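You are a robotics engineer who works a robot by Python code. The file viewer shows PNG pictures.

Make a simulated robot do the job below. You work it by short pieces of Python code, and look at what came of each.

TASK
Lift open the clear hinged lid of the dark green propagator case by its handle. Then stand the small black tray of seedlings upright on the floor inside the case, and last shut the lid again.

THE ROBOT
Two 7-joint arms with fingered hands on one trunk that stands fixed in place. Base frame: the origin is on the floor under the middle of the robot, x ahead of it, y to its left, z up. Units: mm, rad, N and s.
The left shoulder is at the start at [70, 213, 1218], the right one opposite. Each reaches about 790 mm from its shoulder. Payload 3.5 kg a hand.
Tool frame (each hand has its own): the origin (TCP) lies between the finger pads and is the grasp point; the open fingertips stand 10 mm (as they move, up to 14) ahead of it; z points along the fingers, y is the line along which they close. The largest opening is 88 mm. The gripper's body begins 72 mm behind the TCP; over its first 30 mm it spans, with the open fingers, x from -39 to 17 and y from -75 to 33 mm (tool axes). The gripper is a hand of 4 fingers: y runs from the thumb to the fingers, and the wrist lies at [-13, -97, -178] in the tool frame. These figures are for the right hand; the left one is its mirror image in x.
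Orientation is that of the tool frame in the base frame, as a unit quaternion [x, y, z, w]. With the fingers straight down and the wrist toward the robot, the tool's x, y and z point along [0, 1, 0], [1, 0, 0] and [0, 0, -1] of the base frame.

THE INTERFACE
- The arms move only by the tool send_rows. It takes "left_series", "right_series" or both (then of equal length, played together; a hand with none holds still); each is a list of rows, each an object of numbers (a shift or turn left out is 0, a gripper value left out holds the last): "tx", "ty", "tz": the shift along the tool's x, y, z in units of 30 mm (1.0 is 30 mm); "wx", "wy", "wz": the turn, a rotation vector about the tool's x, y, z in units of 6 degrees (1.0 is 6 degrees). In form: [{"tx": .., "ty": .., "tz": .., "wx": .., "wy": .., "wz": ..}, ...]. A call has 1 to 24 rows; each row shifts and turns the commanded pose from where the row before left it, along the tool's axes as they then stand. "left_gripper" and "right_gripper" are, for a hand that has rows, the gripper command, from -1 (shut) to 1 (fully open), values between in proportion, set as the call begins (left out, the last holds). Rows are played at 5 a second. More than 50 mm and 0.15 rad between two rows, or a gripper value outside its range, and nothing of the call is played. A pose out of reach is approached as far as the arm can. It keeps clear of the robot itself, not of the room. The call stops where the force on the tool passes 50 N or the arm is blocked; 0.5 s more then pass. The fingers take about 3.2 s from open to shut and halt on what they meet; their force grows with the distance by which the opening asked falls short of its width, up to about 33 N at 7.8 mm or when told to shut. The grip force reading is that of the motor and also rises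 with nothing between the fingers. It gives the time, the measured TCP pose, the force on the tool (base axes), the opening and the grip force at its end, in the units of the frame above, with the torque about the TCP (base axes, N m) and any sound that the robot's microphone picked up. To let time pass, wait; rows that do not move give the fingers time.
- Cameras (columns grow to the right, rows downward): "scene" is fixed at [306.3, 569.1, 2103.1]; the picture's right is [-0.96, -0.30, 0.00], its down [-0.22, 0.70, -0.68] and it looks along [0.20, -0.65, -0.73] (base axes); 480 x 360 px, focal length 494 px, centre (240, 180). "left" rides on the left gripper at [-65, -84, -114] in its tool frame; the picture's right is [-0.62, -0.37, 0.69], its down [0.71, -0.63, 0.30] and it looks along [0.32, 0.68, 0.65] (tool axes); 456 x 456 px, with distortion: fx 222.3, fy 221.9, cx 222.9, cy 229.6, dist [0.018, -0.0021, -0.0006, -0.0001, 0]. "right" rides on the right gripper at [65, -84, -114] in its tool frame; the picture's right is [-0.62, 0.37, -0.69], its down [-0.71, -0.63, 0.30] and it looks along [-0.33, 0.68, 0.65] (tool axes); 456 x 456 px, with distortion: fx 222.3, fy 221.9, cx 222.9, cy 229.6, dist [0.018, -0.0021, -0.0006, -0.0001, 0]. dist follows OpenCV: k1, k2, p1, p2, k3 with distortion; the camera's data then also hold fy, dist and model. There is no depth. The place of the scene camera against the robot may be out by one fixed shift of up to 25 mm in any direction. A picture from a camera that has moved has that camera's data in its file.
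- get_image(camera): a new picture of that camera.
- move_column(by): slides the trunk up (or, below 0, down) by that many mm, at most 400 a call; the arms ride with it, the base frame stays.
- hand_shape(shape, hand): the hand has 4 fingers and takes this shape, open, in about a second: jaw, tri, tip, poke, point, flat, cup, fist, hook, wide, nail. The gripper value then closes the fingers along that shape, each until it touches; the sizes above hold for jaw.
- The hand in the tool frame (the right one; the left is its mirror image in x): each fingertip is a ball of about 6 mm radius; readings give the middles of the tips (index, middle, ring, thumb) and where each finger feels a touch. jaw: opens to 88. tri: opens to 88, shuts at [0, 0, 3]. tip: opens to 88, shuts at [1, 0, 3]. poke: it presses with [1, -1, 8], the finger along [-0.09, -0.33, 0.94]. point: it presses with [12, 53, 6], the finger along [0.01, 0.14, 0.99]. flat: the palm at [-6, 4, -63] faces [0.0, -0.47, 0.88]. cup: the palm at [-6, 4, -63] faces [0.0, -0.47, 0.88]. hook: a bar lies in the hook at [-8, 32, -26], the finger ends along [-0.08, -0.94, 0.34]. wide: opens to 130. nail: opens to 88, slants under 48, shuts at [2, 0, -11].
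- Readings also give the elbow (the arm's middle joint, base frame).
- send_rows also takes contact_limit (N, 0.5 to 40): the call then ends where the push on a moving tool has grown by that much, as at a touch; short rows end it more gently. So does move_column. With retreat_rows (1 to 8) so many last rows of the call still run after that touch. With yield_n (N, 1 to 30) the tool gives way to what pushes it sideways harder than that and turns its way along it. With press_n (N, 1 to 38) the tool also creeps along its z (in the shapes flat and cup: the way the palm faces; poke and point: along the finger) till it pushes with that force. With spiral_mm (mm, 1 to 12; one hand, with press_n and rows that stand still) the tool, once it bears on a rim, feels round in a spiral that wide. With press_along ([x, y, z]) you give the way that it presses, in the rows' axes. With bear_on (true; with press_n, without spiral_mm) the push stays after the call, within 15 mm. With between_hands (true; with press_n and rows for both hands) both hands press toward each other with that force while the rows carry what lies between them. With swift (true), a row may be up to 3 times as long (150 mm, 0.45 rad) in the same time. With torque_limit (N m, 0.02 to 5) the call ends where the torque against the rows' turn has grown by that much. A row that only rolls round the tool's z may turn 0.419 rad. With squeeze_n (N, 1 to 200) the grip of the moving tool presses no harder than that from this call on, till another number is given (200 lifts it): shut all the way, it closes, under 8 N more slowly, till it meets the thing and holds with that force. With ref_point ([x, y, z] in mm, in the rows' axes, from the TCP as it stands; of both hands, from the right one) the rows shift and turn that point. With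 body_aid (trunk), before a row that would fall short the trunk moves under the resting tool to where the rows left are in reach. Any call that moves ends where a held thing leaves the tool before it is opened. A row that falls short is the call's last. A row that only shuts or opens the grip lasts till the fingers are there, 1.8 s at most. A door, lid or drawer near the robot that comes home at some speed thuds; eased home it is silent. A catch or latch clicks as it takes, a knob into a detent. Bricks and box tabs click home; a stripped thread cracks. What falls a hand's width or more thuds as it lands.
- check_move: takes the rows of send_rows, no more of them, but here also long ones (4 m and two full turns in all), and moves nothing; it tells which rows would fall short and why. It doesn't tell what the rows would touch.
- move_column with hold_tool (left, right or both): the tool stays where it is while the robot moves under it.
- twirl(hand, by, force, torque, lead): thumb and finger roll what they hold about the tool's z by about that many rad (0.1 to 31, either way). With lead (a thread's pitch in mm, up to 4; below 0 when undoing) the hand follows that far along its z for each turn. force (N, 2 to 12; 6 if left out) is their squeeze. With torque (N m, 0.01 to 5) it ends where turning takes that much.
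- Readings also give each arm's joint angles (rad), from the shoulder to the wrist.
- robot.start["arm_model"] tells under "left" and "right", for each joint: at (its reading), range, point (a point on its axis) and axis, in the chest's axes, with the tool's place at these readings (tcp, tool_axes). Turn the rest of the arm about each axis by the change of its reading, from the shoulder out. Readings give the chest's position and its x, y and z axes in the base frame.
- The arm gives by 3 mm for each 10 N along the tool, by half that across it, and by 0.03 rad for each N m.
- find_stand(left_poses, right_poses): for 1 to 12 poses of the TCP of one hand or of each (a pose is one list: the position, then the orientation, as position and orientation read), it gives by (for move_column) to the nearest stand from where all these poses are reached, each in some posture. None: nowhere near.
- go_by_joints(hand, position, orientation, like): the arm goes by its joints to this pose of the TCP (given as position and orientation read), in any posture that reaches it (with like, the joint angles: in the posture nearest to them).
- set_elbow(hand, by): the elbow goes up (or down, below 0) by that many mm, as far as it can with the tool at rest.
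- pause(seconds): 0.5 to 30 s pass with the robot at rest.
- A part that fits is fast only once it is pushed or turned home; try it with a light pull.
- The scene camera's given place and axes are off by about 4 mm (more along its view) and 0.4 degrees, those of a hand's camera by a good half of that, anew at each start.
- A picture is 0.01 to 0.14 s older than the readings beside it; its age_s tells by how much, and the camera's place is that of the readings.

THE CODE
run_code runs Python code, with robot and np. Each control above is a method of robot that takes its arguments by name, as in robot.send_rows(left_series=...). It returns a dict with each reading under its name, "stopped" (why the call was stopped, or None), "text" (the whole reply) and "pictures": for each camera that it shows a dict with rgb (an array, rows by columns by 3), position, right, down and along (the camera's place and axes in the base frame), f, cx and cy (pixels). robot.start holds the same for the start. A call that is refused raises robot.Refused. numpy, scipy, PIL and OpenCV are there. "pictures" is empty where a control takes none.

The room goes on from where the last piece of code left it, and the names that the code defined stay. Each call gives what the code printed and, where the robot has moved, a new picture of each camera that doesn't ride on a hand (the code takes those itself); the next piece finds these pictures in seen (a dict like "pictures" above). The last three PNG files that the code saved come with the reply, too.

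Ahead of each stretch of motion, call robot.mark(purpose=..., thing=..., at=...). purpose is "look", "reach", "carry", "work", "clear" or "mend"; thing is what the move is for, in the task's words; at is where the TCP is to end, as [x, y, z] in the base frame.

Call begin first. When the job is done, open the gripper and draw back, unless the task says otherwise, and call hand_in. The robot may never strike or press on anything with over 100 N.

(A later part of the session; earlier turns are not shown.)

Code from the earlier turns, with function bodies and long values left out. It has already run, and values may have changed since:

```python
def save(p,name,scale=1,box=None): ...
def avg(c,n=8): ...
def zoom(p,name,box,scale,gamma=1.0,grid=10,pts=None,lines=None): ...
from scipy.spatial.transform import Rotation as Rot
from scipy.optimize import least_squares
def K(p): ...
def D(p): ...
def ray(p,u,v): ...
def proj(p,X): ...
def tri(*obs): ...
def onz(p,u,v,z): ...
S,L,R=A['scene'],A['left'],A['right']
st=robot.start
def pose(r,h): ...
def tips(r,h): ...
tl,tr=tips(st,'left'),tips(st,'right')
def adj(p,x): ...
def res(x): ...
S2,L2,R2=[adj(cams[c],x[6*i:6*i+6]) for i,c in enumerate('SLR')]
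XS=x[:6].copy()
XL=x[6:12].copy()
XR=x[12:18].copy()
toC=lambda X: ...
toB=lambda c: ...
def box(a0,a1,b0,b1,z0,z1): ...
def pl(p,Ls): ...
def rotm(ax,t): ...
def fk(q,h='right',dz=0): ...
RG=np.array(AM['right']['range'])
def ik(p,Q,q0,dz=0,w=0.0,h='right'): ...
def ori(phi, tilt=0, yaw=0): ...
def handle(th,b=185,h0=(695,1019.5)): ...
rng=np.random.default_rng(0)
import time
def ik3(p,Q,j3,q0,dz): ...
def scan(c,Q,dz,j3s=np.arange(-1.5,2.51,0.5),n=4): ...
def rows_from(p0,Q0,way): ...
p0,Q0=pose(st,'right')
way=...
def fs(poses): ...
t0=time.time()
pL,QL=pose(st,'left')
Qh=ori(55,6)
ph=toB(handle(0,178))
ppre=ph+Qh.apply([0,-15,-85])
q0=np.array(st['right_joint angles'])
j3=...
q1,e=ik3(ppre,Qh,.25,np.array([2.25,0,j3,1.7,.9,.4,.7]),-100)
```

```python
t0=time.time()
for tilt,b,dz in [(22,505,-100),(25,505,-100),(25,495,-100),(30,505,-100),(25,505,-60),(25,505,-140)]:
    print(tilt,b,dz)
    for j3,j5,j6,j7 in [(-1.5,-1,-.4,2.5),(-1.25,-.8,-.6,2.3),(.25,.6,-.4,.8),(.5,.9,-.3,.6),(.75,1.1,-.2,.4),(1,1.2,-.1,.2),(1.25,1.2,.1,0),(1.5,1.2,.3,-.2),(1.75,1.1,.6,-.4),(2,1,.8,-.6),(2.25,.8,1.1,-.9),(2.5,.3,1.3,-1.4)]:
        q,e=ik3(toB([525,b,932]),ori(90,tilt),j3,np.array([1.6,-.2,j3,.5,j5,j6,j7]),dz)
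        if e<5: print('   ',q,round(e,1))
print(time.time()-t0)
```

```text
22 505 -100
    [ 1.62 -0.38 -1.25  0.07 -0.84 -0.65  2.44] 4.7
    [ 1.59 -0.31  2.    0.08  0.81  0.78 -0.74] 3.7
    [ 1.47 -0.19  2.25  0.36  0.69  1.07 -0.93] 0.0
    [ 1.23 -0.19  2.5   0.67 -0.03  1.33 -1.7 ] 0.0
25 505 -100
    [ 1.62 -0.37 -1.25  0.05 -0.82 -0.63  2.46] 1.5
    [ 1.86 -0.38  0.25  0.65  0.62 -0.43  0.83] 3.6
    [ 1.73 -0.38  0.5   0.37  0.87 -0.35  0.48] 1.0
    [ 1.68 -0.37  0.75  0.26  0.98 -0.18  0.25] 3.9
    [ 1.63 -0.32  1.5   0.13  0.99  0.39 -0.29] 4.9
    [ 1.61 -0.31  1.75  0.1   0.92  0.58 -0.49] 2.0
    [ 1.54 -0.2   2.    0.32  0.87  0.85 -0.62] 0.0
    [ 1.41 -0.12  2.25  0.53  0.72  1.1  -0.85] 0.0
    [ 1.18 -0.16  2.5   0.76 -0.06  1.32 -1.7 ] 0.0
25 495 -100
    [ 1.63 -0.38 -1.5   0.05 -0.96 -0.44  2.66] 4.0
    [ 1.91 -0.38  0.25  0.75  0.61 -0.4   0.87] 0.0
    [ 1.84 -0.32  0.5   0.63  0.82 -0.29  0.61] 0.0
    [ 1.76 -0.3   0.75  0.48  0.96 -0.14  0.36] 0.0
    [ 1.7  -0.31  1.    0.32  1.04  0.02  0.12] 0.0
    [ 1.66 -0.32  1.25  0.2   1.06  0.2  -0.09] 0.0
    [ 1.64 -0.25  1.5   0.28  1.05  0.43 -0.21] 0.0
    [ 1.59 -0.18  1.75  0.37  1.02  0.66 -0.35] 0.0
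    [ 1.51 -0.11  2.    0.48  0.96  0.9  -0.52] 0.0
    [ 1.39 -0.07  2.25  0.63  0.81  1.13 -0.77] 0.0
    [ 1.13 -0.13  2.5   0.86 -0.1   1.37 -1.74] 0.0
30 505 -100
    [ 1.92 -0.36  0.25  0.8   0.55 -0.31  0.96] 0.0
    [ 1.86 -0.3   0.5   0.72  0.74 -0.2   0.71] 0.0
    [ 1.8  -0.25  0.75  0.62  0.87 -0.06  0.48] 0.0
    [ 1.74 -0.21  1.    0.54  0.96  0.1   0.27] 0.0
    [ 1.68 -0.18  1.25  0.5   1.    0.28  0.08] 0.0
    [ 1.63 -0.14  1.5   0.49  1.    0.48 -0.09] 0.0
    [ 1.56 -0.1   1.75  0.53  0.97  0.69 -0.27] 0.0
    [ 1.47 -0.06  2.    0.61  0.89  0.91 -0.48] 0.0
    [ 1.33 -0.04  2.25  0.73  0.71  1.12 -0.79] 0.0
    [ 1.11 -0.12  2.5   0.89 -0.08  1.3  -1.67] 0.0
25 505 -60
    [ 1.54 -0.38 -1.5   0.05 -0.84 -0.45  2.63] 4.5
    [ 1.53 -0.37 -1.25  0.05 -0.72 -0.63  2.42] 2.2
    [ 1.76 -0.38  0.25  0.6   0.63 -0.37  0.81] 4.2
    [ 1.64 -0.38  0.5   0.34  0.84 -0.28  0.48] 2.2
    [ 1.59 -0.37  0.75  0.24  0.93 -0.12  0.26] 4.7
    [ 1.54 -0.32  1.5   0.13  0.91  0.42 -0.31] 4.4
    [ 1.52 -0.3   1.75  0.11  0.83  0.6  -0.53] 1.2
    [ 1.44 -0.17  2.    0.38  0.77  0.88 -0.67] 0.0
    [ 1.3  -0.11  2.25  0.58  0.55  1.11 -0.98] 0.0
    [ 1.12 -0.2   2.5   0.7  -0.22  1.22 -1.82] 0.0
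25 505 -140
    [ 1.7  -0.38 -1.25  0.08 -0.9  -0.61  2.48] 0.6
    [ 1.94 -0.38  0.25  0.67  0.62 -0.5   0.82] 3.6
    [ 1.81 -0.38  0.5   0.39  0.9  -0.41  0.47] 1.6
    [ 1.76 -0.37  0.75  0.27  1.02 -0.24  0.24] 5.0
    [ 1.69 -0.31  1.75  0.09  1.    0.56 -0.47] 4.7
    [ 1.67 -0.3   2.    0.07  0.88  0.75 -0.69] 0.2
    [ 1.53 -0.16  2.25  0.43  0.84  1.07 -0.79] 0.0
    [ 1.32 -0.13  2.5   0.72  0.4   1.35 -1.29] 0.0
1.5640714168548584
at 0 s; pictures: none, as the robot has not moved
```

```python
dz=-70
for phi in (55,50):
  Qh=ori(phi,6); ph=toB(handle(0,178)); ppre=ph+Qh.apply([0,-10,-85])
  print('pre',toC(ppre))
  for j3 in (1.5,1.75,2,2.15,2.3):
    q,e=ik3(ppre,Qh,j3,np.array([1.07,.88,2,1.76,-.3,1.6,-2]),dz); print(q,round(e,1),toC(fk(q,dz=dz)[2][3]))
Qh=ori(52,6); ph=toB(handle(0,178)); ppre=ph+Qh.apply([0,-10,-85])
q1,e=ik3(ppre,Qh,1.9,np.array([1.07,.88,2,1.76,-.3,1.6,-2]),dz)
for s in np.linspace(0,1,11):
    P_,R_,pts=fk(q0+(q1-q0)*s,dz=dz); print(toC(P_),toC(pts[3]),toC(pts[4]),toC(pts[5]))
for qq in (q1,np.array([2.64,.09,.25,2.02,1,.4,.71])):
  q=qq.copy()
  for th in range(0,71,10):
    q,e=ik(toB(handle(th,178)),ori(52-th*.8,6),q,dz,.5); print(th,handle(th,178),q,round(e,1))
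```

```text
pre [ 638.32  169.12 1083.01]
[ 1.51  0.96  1.5   2.01 -1.03  1.86 -2.38] 0.0 [ 496.18 -124.55 1136.25]
[ 1.34  0.98  1.75  2.03 -0.8   1.82 -2.29] 0.0 [ 493.31 -131.5  1111.2 ]
[ 1.17  0.96  2.    2.05 -0.55  1.8  -2.18] 0.0 [ 488.67 -134.59 1086.69]
[ 1.07  0.94  2.15  2.06 -0.39  1.79 -2.11] 0.0 [ 485.01 -134.22 1071.72]
[ 0.99  0.91  2.3   2.06 -0.22  1.79 -2.03] 0.0 [ 480.59 -131.64 1056.26]
pre [ 633.    169.12 1077.83]
[ 1.5   1.01  1.5   2.08 -0.68  1.8  -2.04] 0.0 [ 494.43 -140.19 1134.54]
[ 1.33  1.02  1.75  2.09 -0.46  1.78 -1.95] 0.0 [ 491.57 -145.46 1111.62]
[ 1.16  1.    2.    2.1  -0.22  1.77 -1.85] 0.0 [ 487.44 -146.47 1088.56]
[ 1.06  0.98  2.15  2.1  -0.06  1.77 -1.78] 0.0 [ 484.23 -144.62 1074.04]
[ 0.98  0.94  2.3   2.1   0.11  1.77 -1.71] 0.0 [ 480.3  -140.3  1058.64]
[ 525.71  -74.72 1260.05] [ 238.77  -59.91 1441.04] [ 412.96 -199.41 1452.06] [ 465.8  -152.18 1437.68]
[ 566.7    40.46 1177.56] [ 300.86  -40.41 1422.35] [ 502.01 -124.77 1373.93] [ 538.45  -68.86 1346.06]
[ 561.17  147.19 1095.17] [ 355.29  -23.95 1390.99] [ 545.13  -53.57 1276.95] [ 562.39    7.46 1242.2 ]
[ 526.45  237.5  1033.94] [ 400.34  -12.92 1350.82] [ 546.5     7.69 1183.08] [ 545.01   71.35 1148.78]
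[ 485.67  307.81 1003.58] [ 435.65   -8.89 1305.85] [ 519.2    56.67 1109.27] [ 502.29  121.47 1081.96]
[ 459.74  355.92 1001.9 ] [ 461.81  -12.73 1259.68] [ 480.44   93.35 1063.92] [ 453.35  158.55 1048.22]
[ 461.19  378.94 1018.47] [ 479.87  -24.69 1215.27] [ 446.2   118.06 1046.71] [ 414.88  183.22 1044.81]
[ 491.28  372.99 1040.64] [ 490.93  -44.58 1174.95] [ 427.07  130.16 1051.22] [ 396.91  194.84 1062.98]
[ 540.93  334.91 1059.08] [ 495.84  -71.72 1140.69] [ 426.32  128.13 1068.93] [ 401.22  191.71 1092.53]
[ 594.49  264.96 1071.  ] [ 495.25 -104.9  1114.18] [ 440.47  110.66 1092.82] [ 422.38  172.53 1125.6 ]
[ 635.08  169.12 1079.96] [ 489.75 -142.27 1096.99] [ 461.67   78.26 1119.39] [ 450.69  138.05 1158.57]
0 [ 695.   178.  1019.5] [ 1.07  0.96  1.94  1.84 -0.48  1.52 -2.01] 0.0
10 [ 708.77  178.   1069.91] [ 1.34  1.01  1.67  1.83 -0.48  1.51 -1.92] 0.0
20 [ 731.09  178.   1117.17] [ 1.57  1.01  1.43  1.77 -0.54  1.45 -1.91] 0.0
30 [ 761.27  178.   1159.83] [ 1.7   0.97  1.28  1.64 -0.64  1.34 -1.95] 0.0
40 [ 798.41  178.   1196.61] [ 1.74  0.92  1.22  1.44 -0.69  1.18 -1.94] 0.0
50 [ 841.36  178.   1226.37] [ 1.73  0.84  1.18  1.16 -0.7   0.99 -1.86] 0.0
60 [ 888.83  178.   1248.23] [ 1.66  0.65  1.14  0.65 -0.66  0.77 -1.64] 0.0
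70 [ 939.38  178.   1261.51] [ 1.69  0.41  0.28  0.2  -0.    0.78 -0.45] 26.4
0 [ 695.   178.  1019.5] [2.29 0.1  0.15 1.79 0.95 0.61 0.75] 0.0
10 [ 708.77  178.   1069.91] [2.33 0.07 0.12 1.77 1.01 0.66 0.77] 0.0
20 [ 731.09  178.   1117.17] [2.35 0.06 0.07 1.71 1.02 0.71 0.74] 0.0
30 [ 761.27  178.   1159.83] [ 2.33  0.06 -0.    1.58  0.98  0.77  0.69] 0.0
40 [ 798.41  178.   1196.61] [ 2.26  0.07 -0.09  1.4   0.91  0.82  0.63] 0.0
50 [ 841.36  178.   1226.37] [ 2.14  0.1  -0.18  1.13  0.8   0.83  0.55] 0.0
60 [ 888.83  178.   1248.23] [ 1.91  0.19 -0.23  0.66  0.65  0.78  0.39] 0.0
70 [ 939.38  178.   1261.51] [ 1.69  0.41  0.28  0.2  -0.    0.78 -0.45] 26.4
at 0 s; pictures: none, as the robot has not moved
```

```python
Qh=ori(52,6); ph=toB(handle(0,178)); ppre=ph+Qh.apply([0,-22,-115]); print(toC(ppre))
dz=-80
for j3 in (0.1,0.25,0.4):
  q1,e=ik3(ppre,Qh,j3,np.array([2.64,.09,.25,2.02,1,.4,.71]),dz); print(q1,e)
  for s in np.linspace(0,1,9):
    P_,R_,pts=fk(q0+(q1-q0)*s,dz=dz); print('   ',toC(P_),toC(P_+R_@[0,62,5]),toC(pts[3]),toC(pts[4]),toC(pts[5]))
print(toC(fk(st['left_joint angles'],'left',dz)[2]),toC(tl)+[0,0,dz],toC(L['position'])+[0,0,dz])
```

```text
[ 607.25  165.98 1096.08]
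[ 2.68 -0.21  0.1   2.15  0.85  0.37  0.96] 2.842925859652207e-13
    [ 525.71  -74.72 1250.05] [ 569.55  -30.87 1245.12] [ 238.77  -59.91 1431.04] [ 412.96 -199.41 1442.06] [ 465.8  -152.18 1427.68]
    [ 571.76  -29.94 1227.1 ] [ 623.46    4.59 1224.91] [ 246.17  -45.3  1427.54] [ 443.   -150.72 1419.39] [ 498.73 -109.49 1398.8 ]
    [ 607.94    9.33 1197.87] [ 665.26   33.49 1197.39] [ 252.43  -30.33 1423.16] [ 462.81  -99.11 1392.57] [ 520.28  -64.92 1365.03]
    [ 633.15   41.96 1165.43] [ 693.75   55.87 1166.94] [ 257.46  -15.25 1417.99] [ 471.55  -46.88 1362.43] [ 529.69  -20.83 1328.2 ]
    [ 647.24   68.2  1134.21] [ 709.05   73.21 1139.12] [ 261.17   -0.31 1412.14] [ 468.96    3.66 1330.11] [ 527.07   20.62 1290.54]
    [ 651.     89.98 1108.94] [ 712.33   88.62 1119.26] [ 263.56   14.27 1405.75] [ 455.37   50.32 1296.98] [ 513.35   57.73 1254.39]
    [ 645.51  110.82 1093.37] [ 705.03  106.48 1110.93] [ 264.67   28.25 1398.97] [ 431.7    91.16 1264.55] [ 490.1    89.38 1221.94]
    [ 631.24  134.98 1089.26] [ 687.68  131.39 1115.16] [ 264.6    41.44 1391.98] [ 399.38  124.61 1234.37] [ 459.26  115.1  1194.96]
    [ 607.25  165.98 1096.08] [ 659.17  166.5  1130.33] [ 263.48   53.68 1384.95] [ 360.3   149.55 1207.88] [ 422.85  134.92 1174.66]
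[ 2.65 -0.03  0.25  2.13  1.06  0.41  0.9 ] 2.683416249585499e-13
    [ 525.71  -74.72 1250.05] [ 569.55  -30.87 1245.12] [ 238.77  -59.91 1431.04] [ 412.96 -199.41 1442.06] [ 465.8  -152.18 1427.68]
    [ 577.47  -30.24 1220.44] [ 629.32    4.03 1217.97] [ 251.84  -48.78 1427.24] [ 449.88 -151.32 1413.6 ] [ 505.68 -110.54 1392.31]
    [ 616.88    8.48 1184.15] [ 674.43   32.05 1182.86] [ 263.56  -37.2  1422.55] [ 474.12  -99.52 1381.28] [ 531.37  -66.24 1352.22]
    [ 642.73   40.34 1145.58] [ 703.54   53.41 1145.77] [ 273.81  -25.47 1417.15] [ 484.84  -46.65 1346.87] [ 542.17  -21.96 1310.35]
    [ 655.4    65.82 1110.59] [ 717.37   69.93 1113.9 ] [ 282.54  -13.86 1411.25] [ 482.03    4.66 1312.33] [ 538.62   19.9  1269.95]
    [ 656.64   87.24 1085.  ] [ 718.19   85.15 1093.76] [ 289.81   -2.63 1405.06] [ 466.51   51.98 1279.69] [ 522.34   57.45 1234.06]
    [ 648.58  108.46 1073.17] [ 708.42  103.75 1089.49] [ 295.7     7.96 1398.81] [ 439.83   93.2  1250.88] [ 495.78   89.47 1205.2 ]
    [ 632.36  133.73 1077.03] [ 689.12  130.13 1102.21] [ 300.41   17.7  1392.69] [ 404.2   126.61 1227.5 ] [ 461.71  115.34 1185.12]
    [ 607.25  165.98 1096.08] [ 659.17  166.5  1130.33] [ 304.16   26.43 1386.87] [ 362.3   151.04 1210.76] [ 422.85  134.92 1174.66]
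[2.6  0.13 0.4  2.11 1.25 0.47 0.85] 1.2877043321241102e-13
    [ 525.71  -74.72 1250.05] [ 569.55  -30.87 1245.12] [ 238.77  -59.91 1431.04] [ 412.96 -199.41 1442.06] [ 465.8  -152.18 1427.68]
    [ 583.01  -29.73 1213.38] [ 634.98    4.33 1210.56] [ 257.65  -51.28 1426.6 ] [ 456.79 -150.83 1407.76] [ 512.56 -110.46 1385.61]
    [ 625.05    9.24 1169.38] [ 682.77   32.33 1167.18] [ 274.87  -42.19 1420.9 ] [ 485.06  -97.86 1369.49] [ 541.87  -65.44 1338.63]
    [ 650.67   41.06 1124.18] [ 711.61   53.47 1122.99] [ 290.27  -33.01 1414.28] [ 497.04  -43.6  1330.26] [ 553.23  -20.21 1291.2 ]
    [ 661.06   66.37 1085.29] [ 723.14   69.87 1087.03] [ 303.85  -24.09 1407.07] [ 493.22    8.9  1293.16] [ 547.87   22.49 1247.78]
    [ 659.31   87.8  1059.67] [ 721.04   85.38 1066.95] [ 315.7   -15.74 1399.61] [ 475.22   56.88 1261.03] [ 528.49   60.5  1212.26]
    [ 648.83  109.32 1052.11] [ 708.97  104.67 1067.28] [ 326.     -8.28 1392.19] [ 445.57   97.97 1236.19] [ 498.68   92.38 1187.42]
    [ 631.6   134.8  1064.48] [ 688.67  131.48 1089.01] [ 335.03   -1.95 1385.05] [ 407.53  130.34 1220.22] [ 462.29  117.33 1174.8 ]
    [ 607.25  165.98 1096.08] [ 659.17  166.5  1130.33] [ 343.12    3.05 1378.32] [ 364.73  152.72 1213.84] [ 422.85  134.92 1174.66]
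[[ -52.37  152.39 1139.88]
 [-100.09  200.13 1139.87]
 [ -68.02  211.17 1221.58]
 [  32.72  227.07 1403.58]
 [ 245.17  175.73 1450.31]
 [ 285.63  233.93 1436.08]
 [ 309.04  257.32 1392.19]] [[ 403.8   325.35 1255.06]
 [ 394.05  335.69 1253.26]
 [ 384.74  344.9  1255.96]
 [ 329.32  258.99 1255.24]] [ 352.7   188.23 1368.  ]
at 0 s; pictures: none, as the robot has not moved
```

```python
def fl(v): return [float(x) for x in v]
def show(r):
    global last
    last=r; p,Q=pose(r,'right'); z=toC(Q.apply([0,0,1])); y=toC(Q.apply([0,1,0]))
    print('t',r['t'],'stop',r['stopped'],'| C',toC(p),'z',z,'y',y,'F',toC(r['right_wrist_force']),'T',toC(r['right_wrist_torque']),'gap',r['right_finger_gap'],'gf',r['right_grasp_force'])
    print('   q',np.array(r['right_joint angles']),'elbow',toC(r['right_elbow']),'chest',r['chest position'])
    for k in r:
        if k not in st: print('   ',k,r[k])
def hand_pic(n=4):
    p=avg('right',n); Qn=pose(robot.get_image(camera='right'),'right')[1] if False else pose(last,'right')[1]
    T=Qn*Q0.inv(); return adj(p,np.r_[T.apply(XR[:3]),T.apply(XR[3:])])
def scene_pic(n=6): return adj(avg('scene',n),XS)
ppre=toB([615,166,1112])
q1,e=ik3(ppre,Qh,0.2,np.array([2.64,.09,.25,2.02,1,.4,.71]),-80); print(q1,e)
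robot.mark(purpose='reach',thing='handle of the clear lid',at=fl(ppre))
show(robot.move_column(by=-80))
show(robot.go_by_joints(hand='right',position=fl(ppre),orientation=fl(Qh.as_quat()),like=fl(q1)))
R3=hand_pic(); S3=scene_pic()
hp=toB([[725,231,1019.5],[695,231,1019.5],[695,131,1019.5],[725,131,1019.5]])
zoom(R3,'a.png',(0,0,456,456),2.5,0.7,grid=20,pts=list(proj(R3,hp)))
zoom(S3,'b.png',(120,70,400,280),4,0.7,grid=20,pts=list(proj(S3,hp)))
```

```text
[ 2.7  -0.05  0.2   2.1   0.97  0.38  0.84] 2.1947499285248064e-13
t 1.6 stop None | C [ 526.44  -74.6  1247.7 ] z [-0. -0. -1.] y [ 0.71  0.71 -0.  ] F [-0.14 -0.14  1.5 ] T [-0.    0.01  0.02] gap 87.6 gf 0.0
   q [ 2.96 -0.1  -1.47  1.74 -1.42 -0.73 -0.08] elbow [ 238.37  -60.74 1430.6 ] chest [1.9, -1.9, 1138.7]
t 5.7 stop None | C [ 615.18  165.32 1111.  ] z [ 0.61  0.1  -0.78] y [0.79 0.   0.62] F [-0.   -0.28  1.2 ] T [0.01 0.02 0.01] gap 87.6 gf 0.1
   q [ 2.71 -0.06  0.19  2.11  0.96  0.37  0.84] elbow [ 288.57   20.72 1393.1 ] chest [1.9, -0.2, 1137.5]
at 6 s; pictures: scene, a.png, b.png
```

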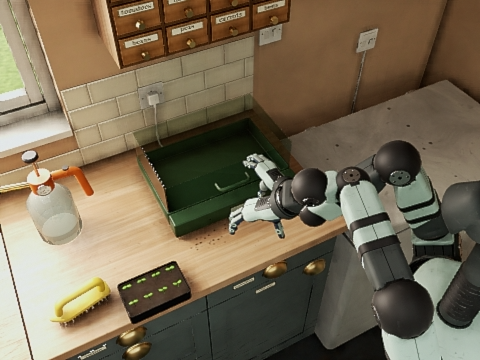

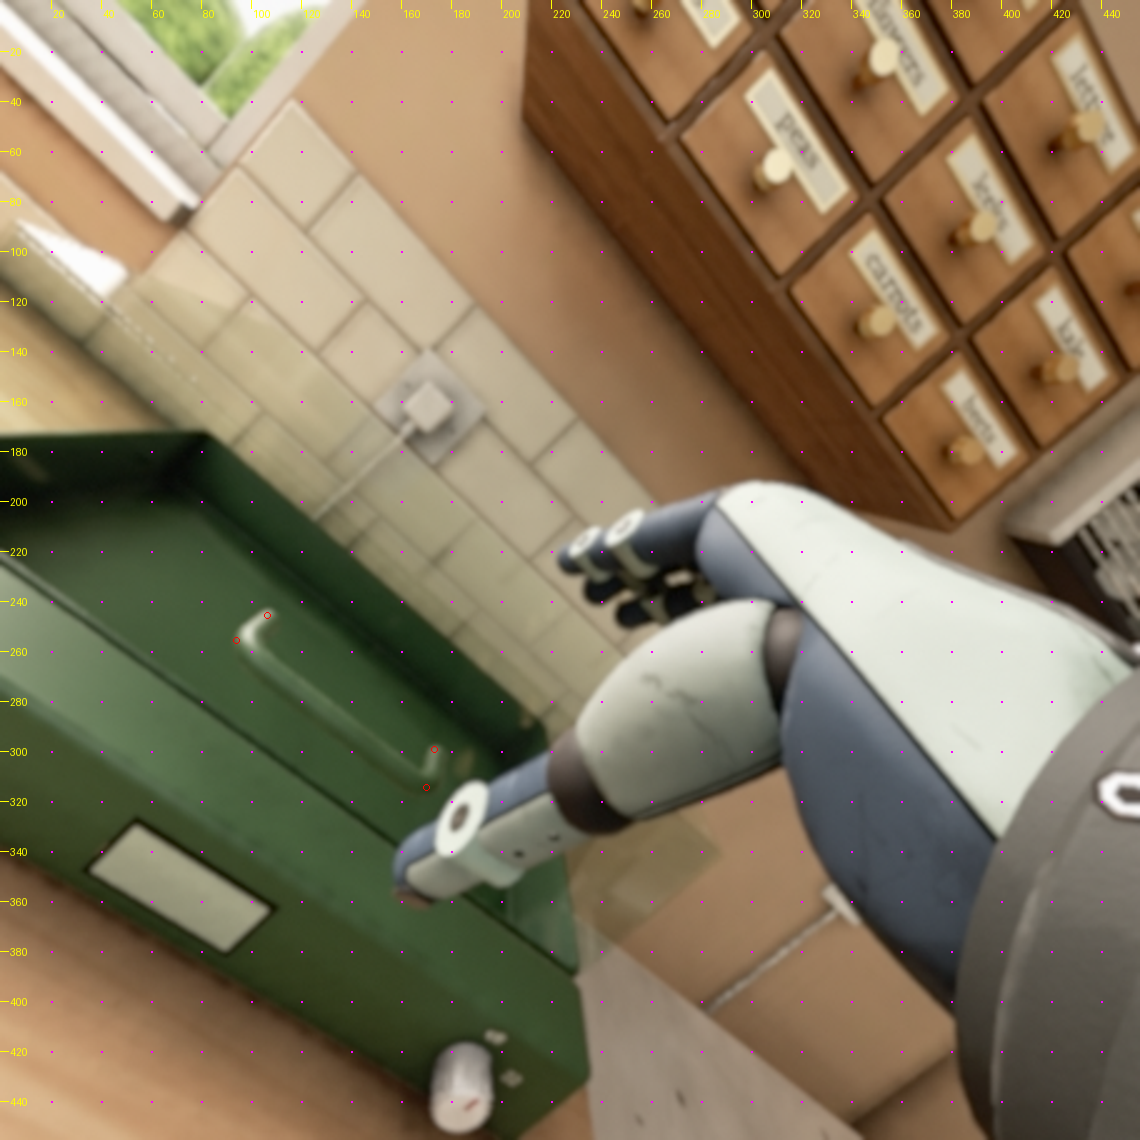

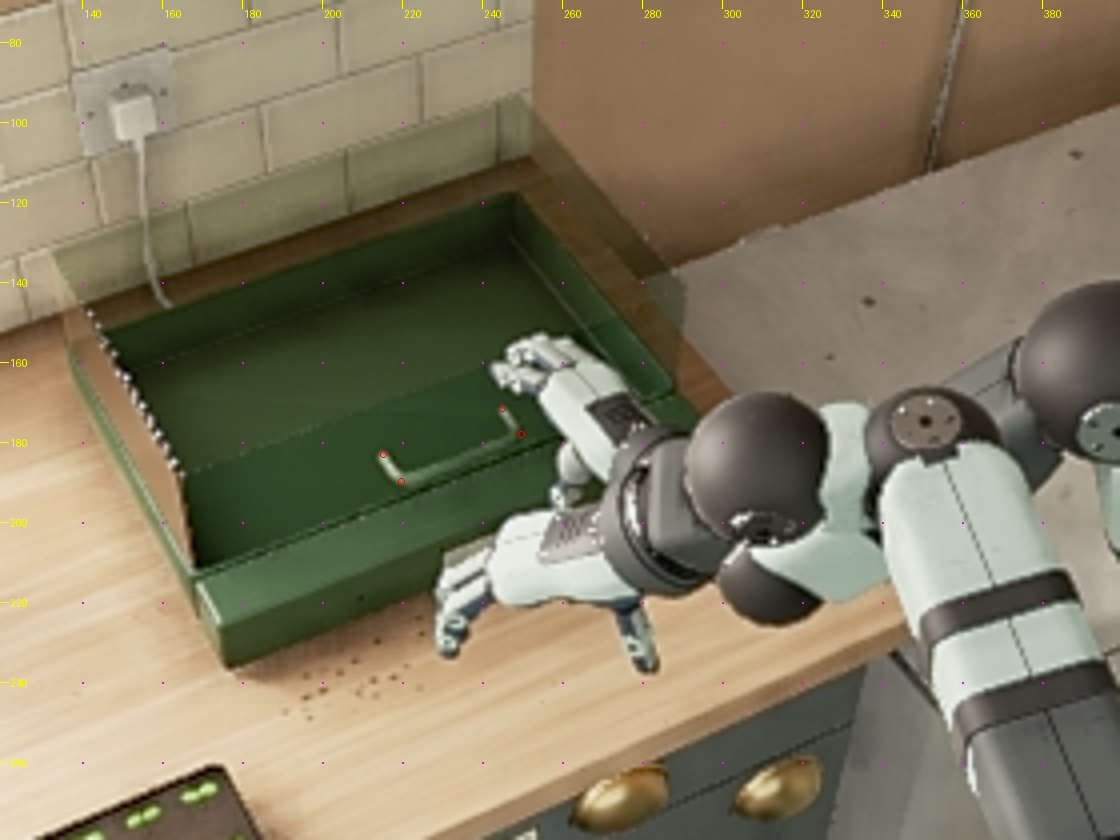

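```python
bar=toB([[695,b,1019.5] for b in np.linspace(140,222,7)])
L3=adj(avg('left',4),XL)
zoom(R3,'a.png',(80,230,190,330),10,0.6,pts=list(proj(R3,bar))+list(proj(R3,hp)))
zoom(S3,'b.png',(205,160,260,200),20,0.6,pts=list(proj(S3,bar))+list(proj(S3,hp)))
zoom(L3,'c.png',(360,30,456,130),10,0.6,pts=list(proj(L3,bar))+list(proj(L3,hp)))
p,Q=pose(last,'right')
way=[(toB(handle(th,178)),ori(52-th*.85,6)) for th in (0,10,20,30,40,50,55,60,63,66)]
print(robot.check_move(right_series=rows_from(p,Q,way))['text'])
```

```text
right hand would fall short: row 10 (row 10: the arm is stretched; short by 9.0 mm and 0.017 rad; no clear posture reaches the last pose from here; with body_aid the robot looks for a place from which the rows are in reach)
right fingertips at the last pose, as now bent (base frame): [[778.0, -518.0, 1307.0], [770.0, -530.0, 1308.0], [759.0, -539.0, 1308.0], [779.0, -526.0, 1209.0]]
at 6 s; pictures: scene, a.png, b.png, c.png
```

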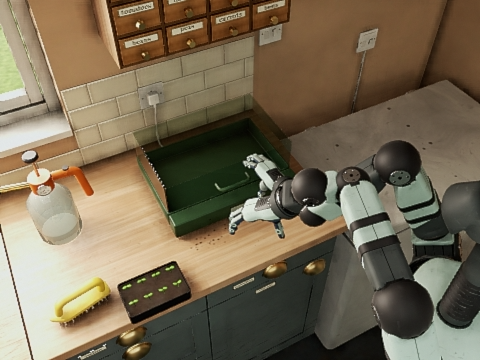

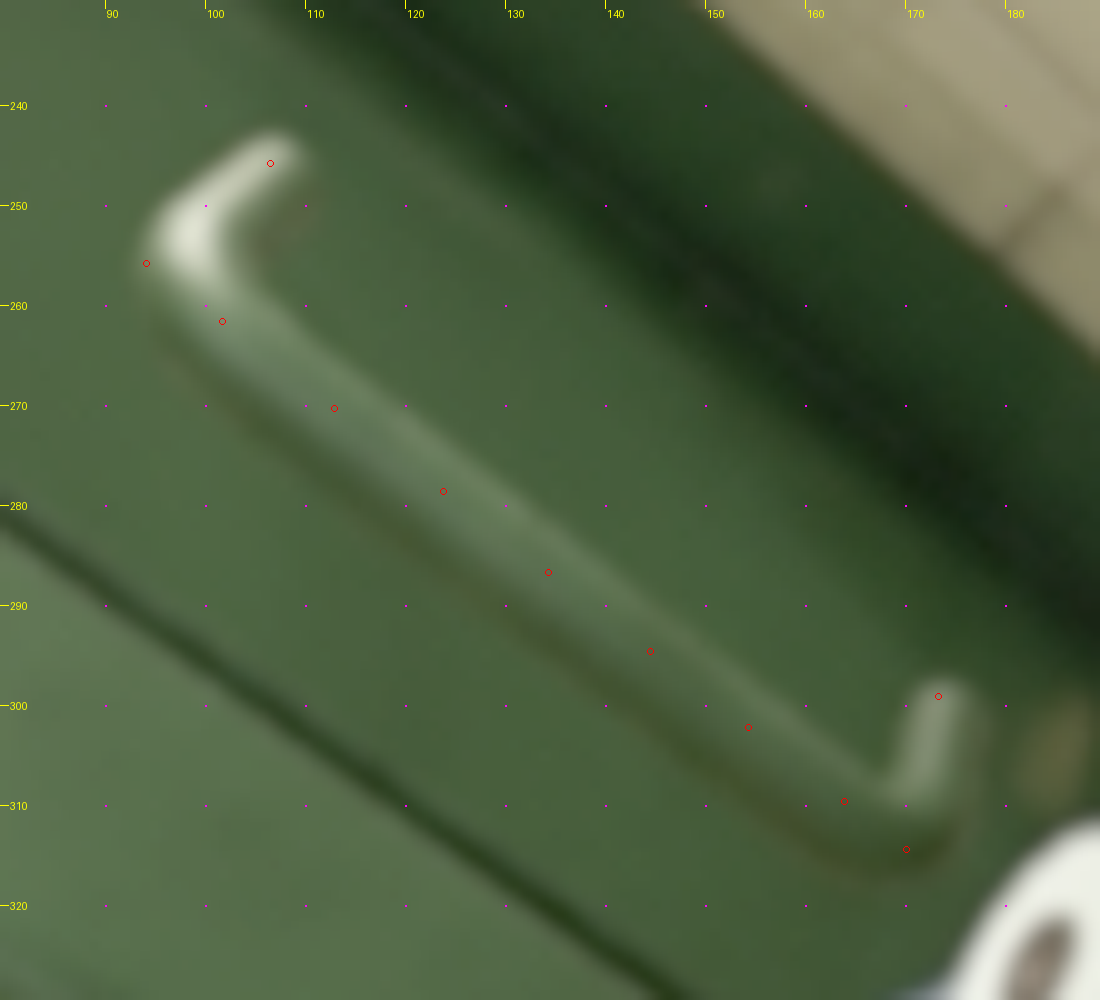

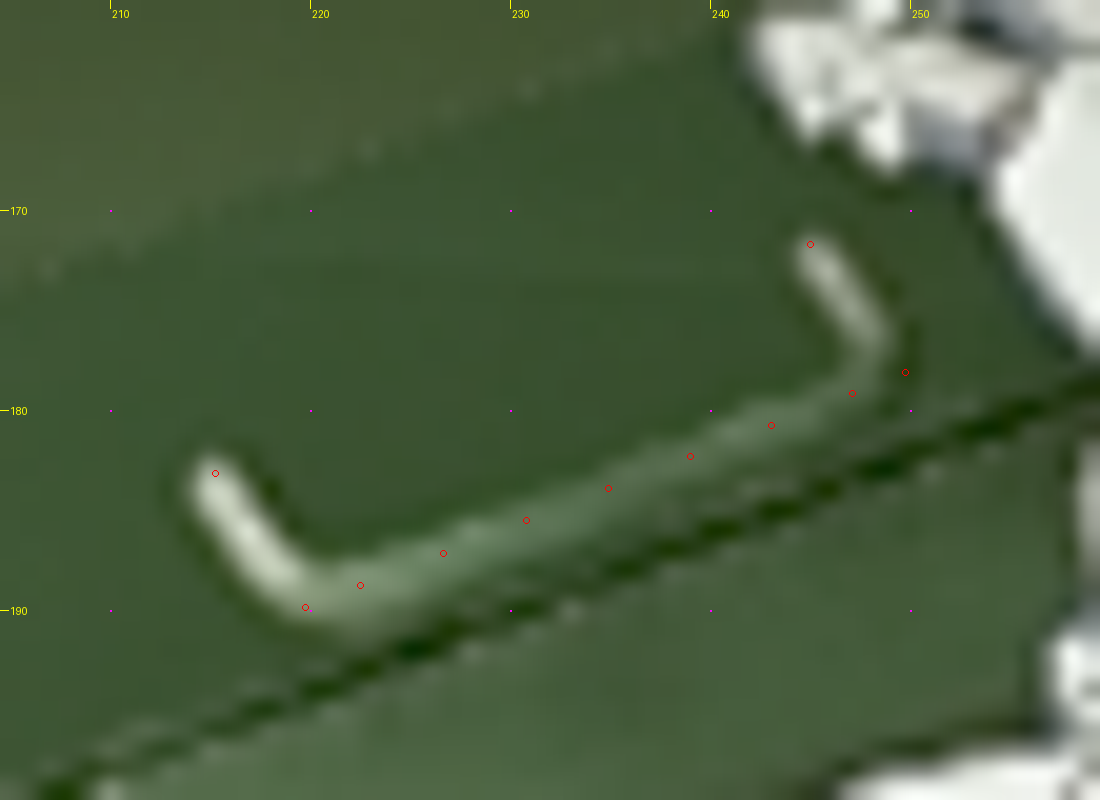

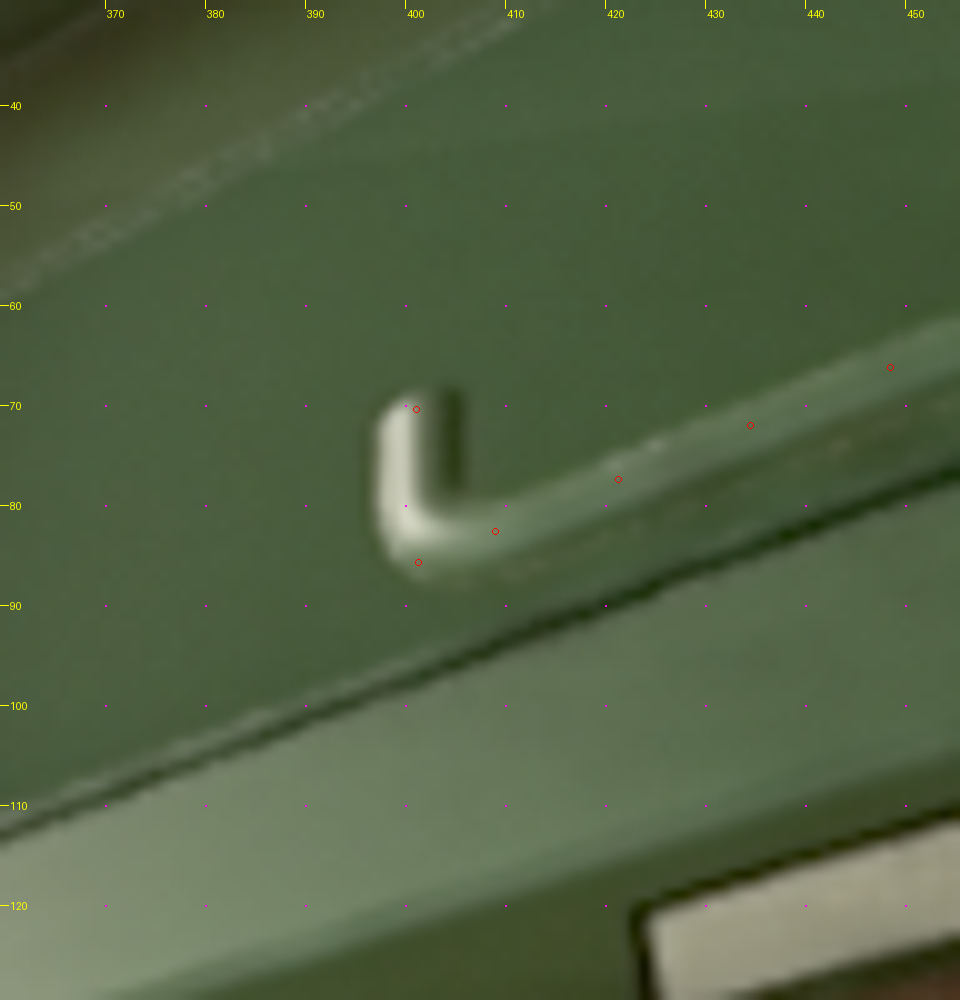

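```python
from scipy.spatial.transform import Slerp
from scipy.special import comb
def ease(n,k=1.0):
    s=np.arange(1,n+1)/n; return (1-k)*s+k*(3*s**2-2*s**3)
def bez(cp,ss):
    cp=np.array(cp,float); m=len(cp)-1; u=np.linspace(0,1,400)
    Bz=sum(comb(m,i)*(u**i*(1-u)**(m-i))[:,None]*cp[i] for i in range(m+1))
    l=np.r_[0,np.cumsum(np.linalg.norm(np.diff(Bz,axis=0),axis=1))]; l/=l[-1]
    return np.stack([np.interp(ss,l,Bz[:,k]) for k in range(3)],1)
def curve(cps,Qa,Qb,n,turn=(0,1),k=1.0):
    ss=ease(n,k); sl=Slerp([0,1],Rot.concatenate([Qa,Qb]))
    return [(pp,sl(float(np.clip((s-turn[0])/(turn[1]-turn[0]),0,1)))) for pp,s in zip(bez(cps,ss),ss)]
def go(way,**kw):
    p,Q=pose(last,'right'); r=robot.send_rows(right_series=rows_from(p,Q,way),**kw); show(r); return r
H0=(694,1019)
Qg=ori(49,6); pg=toB(handle(0,180,H0))+Qg.apply([0,0,1.0])
p,Q=pose(last,'right')
robot.mark(purpose='reach',thing='handle of the clear lid',at=fl(pg))
way=curve([p,pg+Qg.apply([0,-3,-70]),pg+Qg.apply([0,0,-45]),pg],Q,Qg,16)
print([toC(w[0]).round() for w in way])
r=go(way,right_gripper=-0.42)
print(r['right_fingertips'])
R4=hand_pic()
bar=toB([[694,b,1019] for b in np.linspace(140,222,7)])
zoom(R4,'a.png',(110,170,310,370),5,0.7,grid=20,pts=list(proj(R4,bar))+list(proj(R4,tips(last,'right'))))
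```

```text
[array([ 616.,  166., 1110.]), array([ 618.,  166., 1107.]), array([ 622.,  167., 1102.]), array([ 627.,  168., 1096.]), array([ 633.,  169., 1089.]), array([ 639.,  171., 1081.]), array([ 646.,  172., 1072.]), array([ 654.,  173., 1064.]), array([ 661.,  175., 1055.]), array([ 669.,  176., 1047.]), array([ 676.,  177., 1039.]), array([ 682.,  178., 1033.]), array([ 687.,  179., 1027.]), array([ 691.,  180., 1022.]), array([ 694.,  180., 1019.]), array([ 695.,  180., 1018.])]
t 9.1 stop None | C [ 696.08  180.31 1019.3 ] z [ 0.65  0.1  -0.75] y [ 0.75 -0.    0.66] F [ 0.49 -0.49  0.3 ] T [-0.01 -0.01  0.02] gap 26.9 gf 0.0
   q [ 2.29 -0.02  0.04  1.81  0.93  0.58  0.88] elbow [ 364.3    74.67 1310.5 ] chest [3.1, -1.4, 1138.0]
    right joints allow a turn about the tool's z of [3.142, -4.189]
[[4.6, 19.3, 3.1], [-9.2, 19.0, 3.0], [-22.3, 19.6, -0.3], [-0.2, -20.2, 1.6]]
at 9 s; pictures: scene, a.png
```

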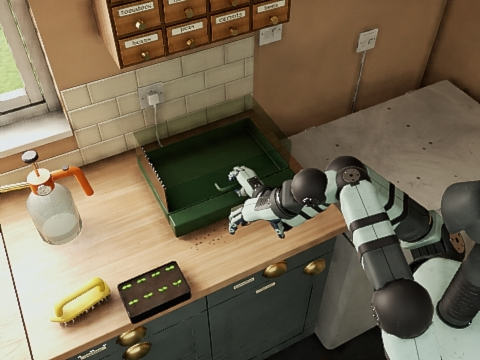

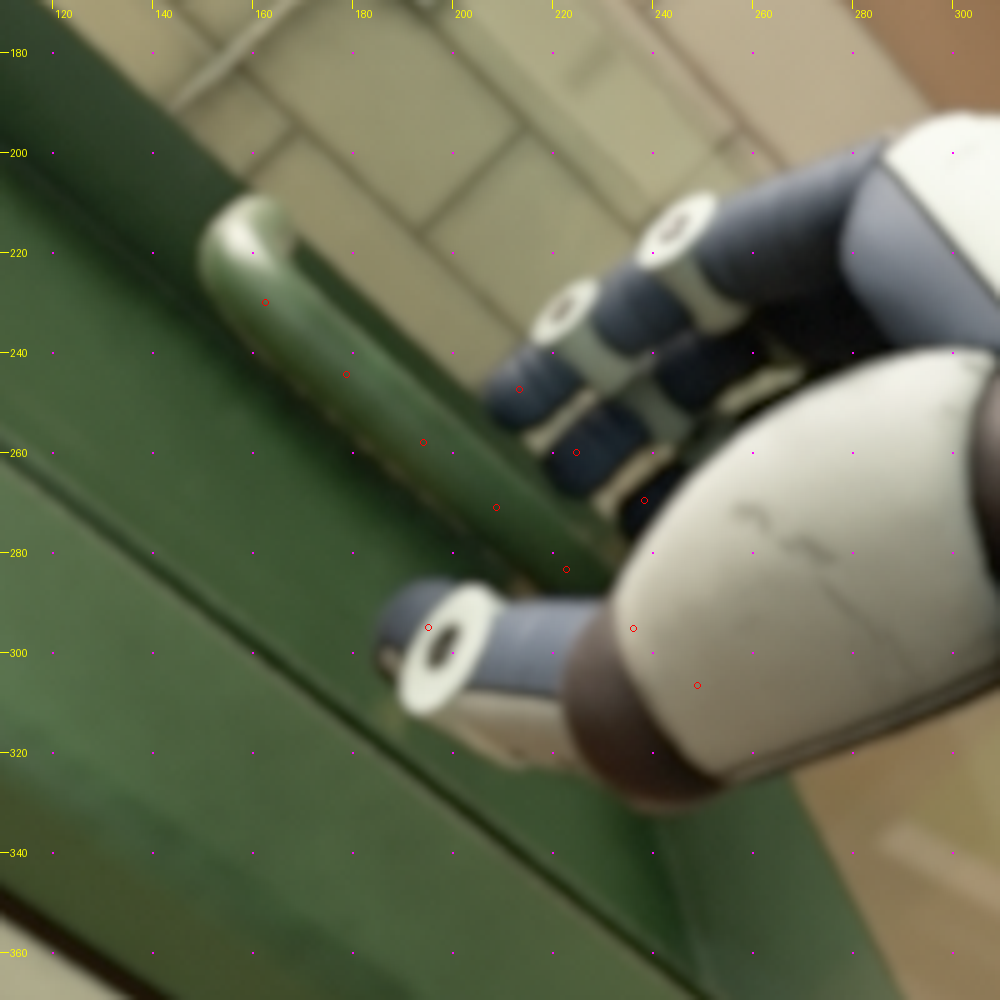

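```python
r=robot.send_rows(right_series=[{}],right_gripper=-1); show(r); print(r['text'])
R4=hand_pic()
zoom(R4,'a.png',(110,170,310,370),5,0.7,grid=20,pts=list(proj(R4,bar))+list(proj(R4,tips(last,'right'))))
```

```text
t 11.1 stop None | C [ 699.12  180.81 1016.1 ] z [ 0.65  0.1  -0.75] y [ 0.76 -0.    0.65] F [ 5.8   0.14 -0.1 ] T [-0.01  0.03  0.1 ] gap 1.4 gf 33.4
   q [ 2.29 -0.02  0.04  1.81  0.93  0.58  0.88] elbow [ 362.75   71.42 1312.4 ] chest [5.6, -2.1, 1137.9]
    left_mean force [-0.12, 0.14, -0.02]
    right_mean force [1.45, -1.34, 0.2]
    right_touch [[4.8, 5.7, -4.2], [-7.9, 3.7, -4.3], [-22.9, 6.0, -7.9], [1.0, -0.9, -4.9]]
    right joints allow a turn about the tool's z of [3.142, -4.189]
t: 11.1
left_position: [467.5, -50.1, 1255.5]
left_orientation: [0.708, 0.707, -0.001, -0.002]
left_wrist_force: [-0.2, -0.4, 0.0]
left_mean force: [-0.12, 0.14, -0.02]
left_wrist_torque: [-0.01, 0.02, -0.02]
left_finger_gap: 87.4
left_grasp_force: 0.1
left_shape: jaw
left_fingertips: [[-5.0, 49.7, 1.2], [9.2, 50.1, 3.0], [22.3, 50.0, 0.3], [0.6, -49.9, 1.3]]
left_joint angles: [2.787, -0.166, 1.091, 1.171, 1.264, -0.737, -0.258]
left_elbow: [181.9, 139.2, 1402.9]
right_position: [622.2, -366.5, 1016.1]
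right_orientation: [0.858, 0.375, 0.178, 0.302]
right_wrist_force: [4.2, -4.0, -0.1]
right_mean force: [1.45, -1.34, 0.2]
right_wrist_torque: [0.01, 0.03, 0.1]
right_finger_gap: 1.4
right_grasp_force: 33.4
right_shape: jaw
right_fingertips: [[4.7, 4.0, 1.3], [-9.3, 0.1, 0.5], [-22.8, 4.7, -0.7], [-0.4, -1.0, -1.4]]
right_touch: [[4.8, 5.7, -4.2], [-7.9, 3.7, -4.3], [-22.9, 6.0, -7.9], [1.0, -0.9, -4.9]]
right_joint angles: [2.29, -0.023, 0.044, 1.81, 0.925, 0.579, 0.876]
right_elbow: [307.0, -206.0, 1312.4]
right joints allow a turn about the tool's z of: [3.142, -4.189]
trunk travel left (down, up): [-702.0, 138.0]
chest position: [5.6, -2.1, 1137.9]
chest axes: [[1.0, 0.0, -0.0049], [0.0, 1.0, 0.0022], [0.0049, -0.0022, 1.0]]
at 11 s; pictures: scene, a.png
```

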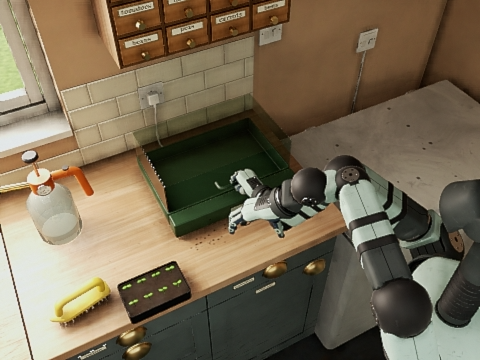

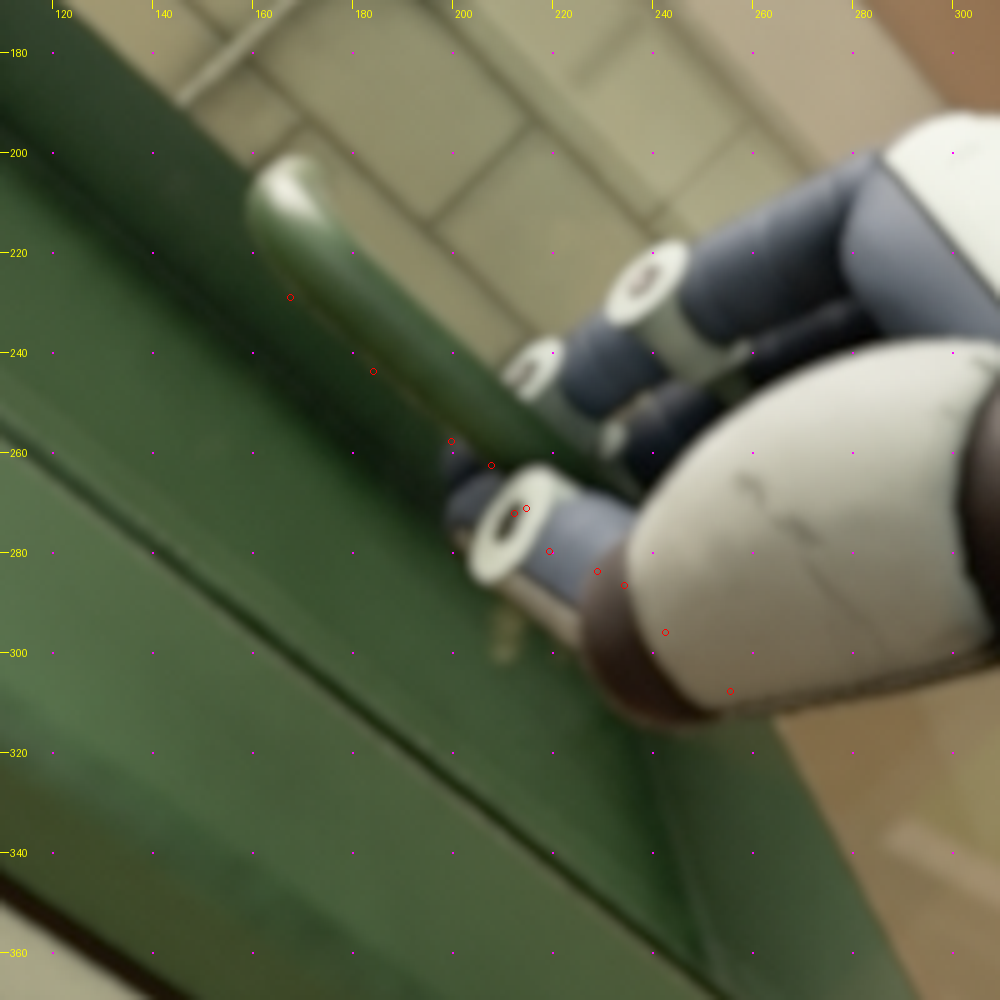

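```python
p,Q=pose(last,'right')
BT=np.array([0,3,-10.5])
bc=toC(p+Q.apply(BT)); print('bar',bc)
HG=np.array([993,968.])
def ang(bc): 
    d=np.array([bc[0],bc[2]])-HG; d0=np.array(H0)-HG
    return np.degrees(np.arctan2(d[1],-d[0])-np.arctan2(d0[1],-d0[0])),np.linalg.norm(d)-np.linalg.norm(d0)
th0,dr=ang(bc); print(th0,dr)
def arc_pose(th):
    Qx=ori(49-0.85*(th-th0),6); return toB(handle(th,bc[1],H0))-Qx.apply(BT),Qx
way=[arc_pose(th0+(25-th0)*s) for s in ease(12,0.8)]
robot.mark(purpose='work',thing='clear hinged lid, lifted open by its handle',at=fl(arc_pose(58)[0]))
r=go(way,yield_n=10)
print(r['right_fingertips'])
def lidpts(th,hg=None):
    hg=HG if hg is None else hg
    t=np.radians(th); out=[]
    for l in box(724,987,-27,386,967,1079):
        l=np.array(l,float); d=l[:,[0,2]]-hg
        l[:,0]=hg[0]+d[:,0]*np.cos(t)+d[:,1]*np.sin(t); l[:,2]=hg[1]-d[:,0]*np.sin(t)+d[:,1]*np.cos(t); out.append(l)
    return out
R5=hand_pic(); S5=scene_pic()
zoom(R5,'a.png',(0,0,456,456),2.5,0.7,grid=20)
zoom(S5,'b.png',(110,50,320,240),5.5,0.7,pts=list(proj(S5,toB(np.vstack(lidpts(25)[:2])))))
```

```text
bar [ 694.58  179.71 1025.97]
1.3143709881995072 0.6778755646886907
t 14.0 stop None | C [ 749.18  181.09 1131.  ] z [ 0.87  0.11 -0.48] y [0.49 0.   0.87] F [ 2.62  0.07 -6.3 ] T [0.   0.07 0.05] gap 0.0 gf 32.9
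   q [ 2.31 -0.06 -0.08  1.66  1.    0.72  0.86] elbow [ 355.18   77.   1317.8 ] chest [5.3, -2.3, 1137.9]
    right_touch [[6.7, 8.4, -9.2], [-7.5, 8.3, -10.1], [-22.9, 6.9, -9.6], [0.6, 0.1, -4.1]]
    right joints allow a turn about the tool's z of [3.316, -2.793]
[[4.7, 4.0, 1.3], [-9.2, -2.2, 0.5], [-22.0, 1.0, -1.1], [1.2, -0.3, -0.7]]
at 14 s; pictures: scene, a.png, b.png
```

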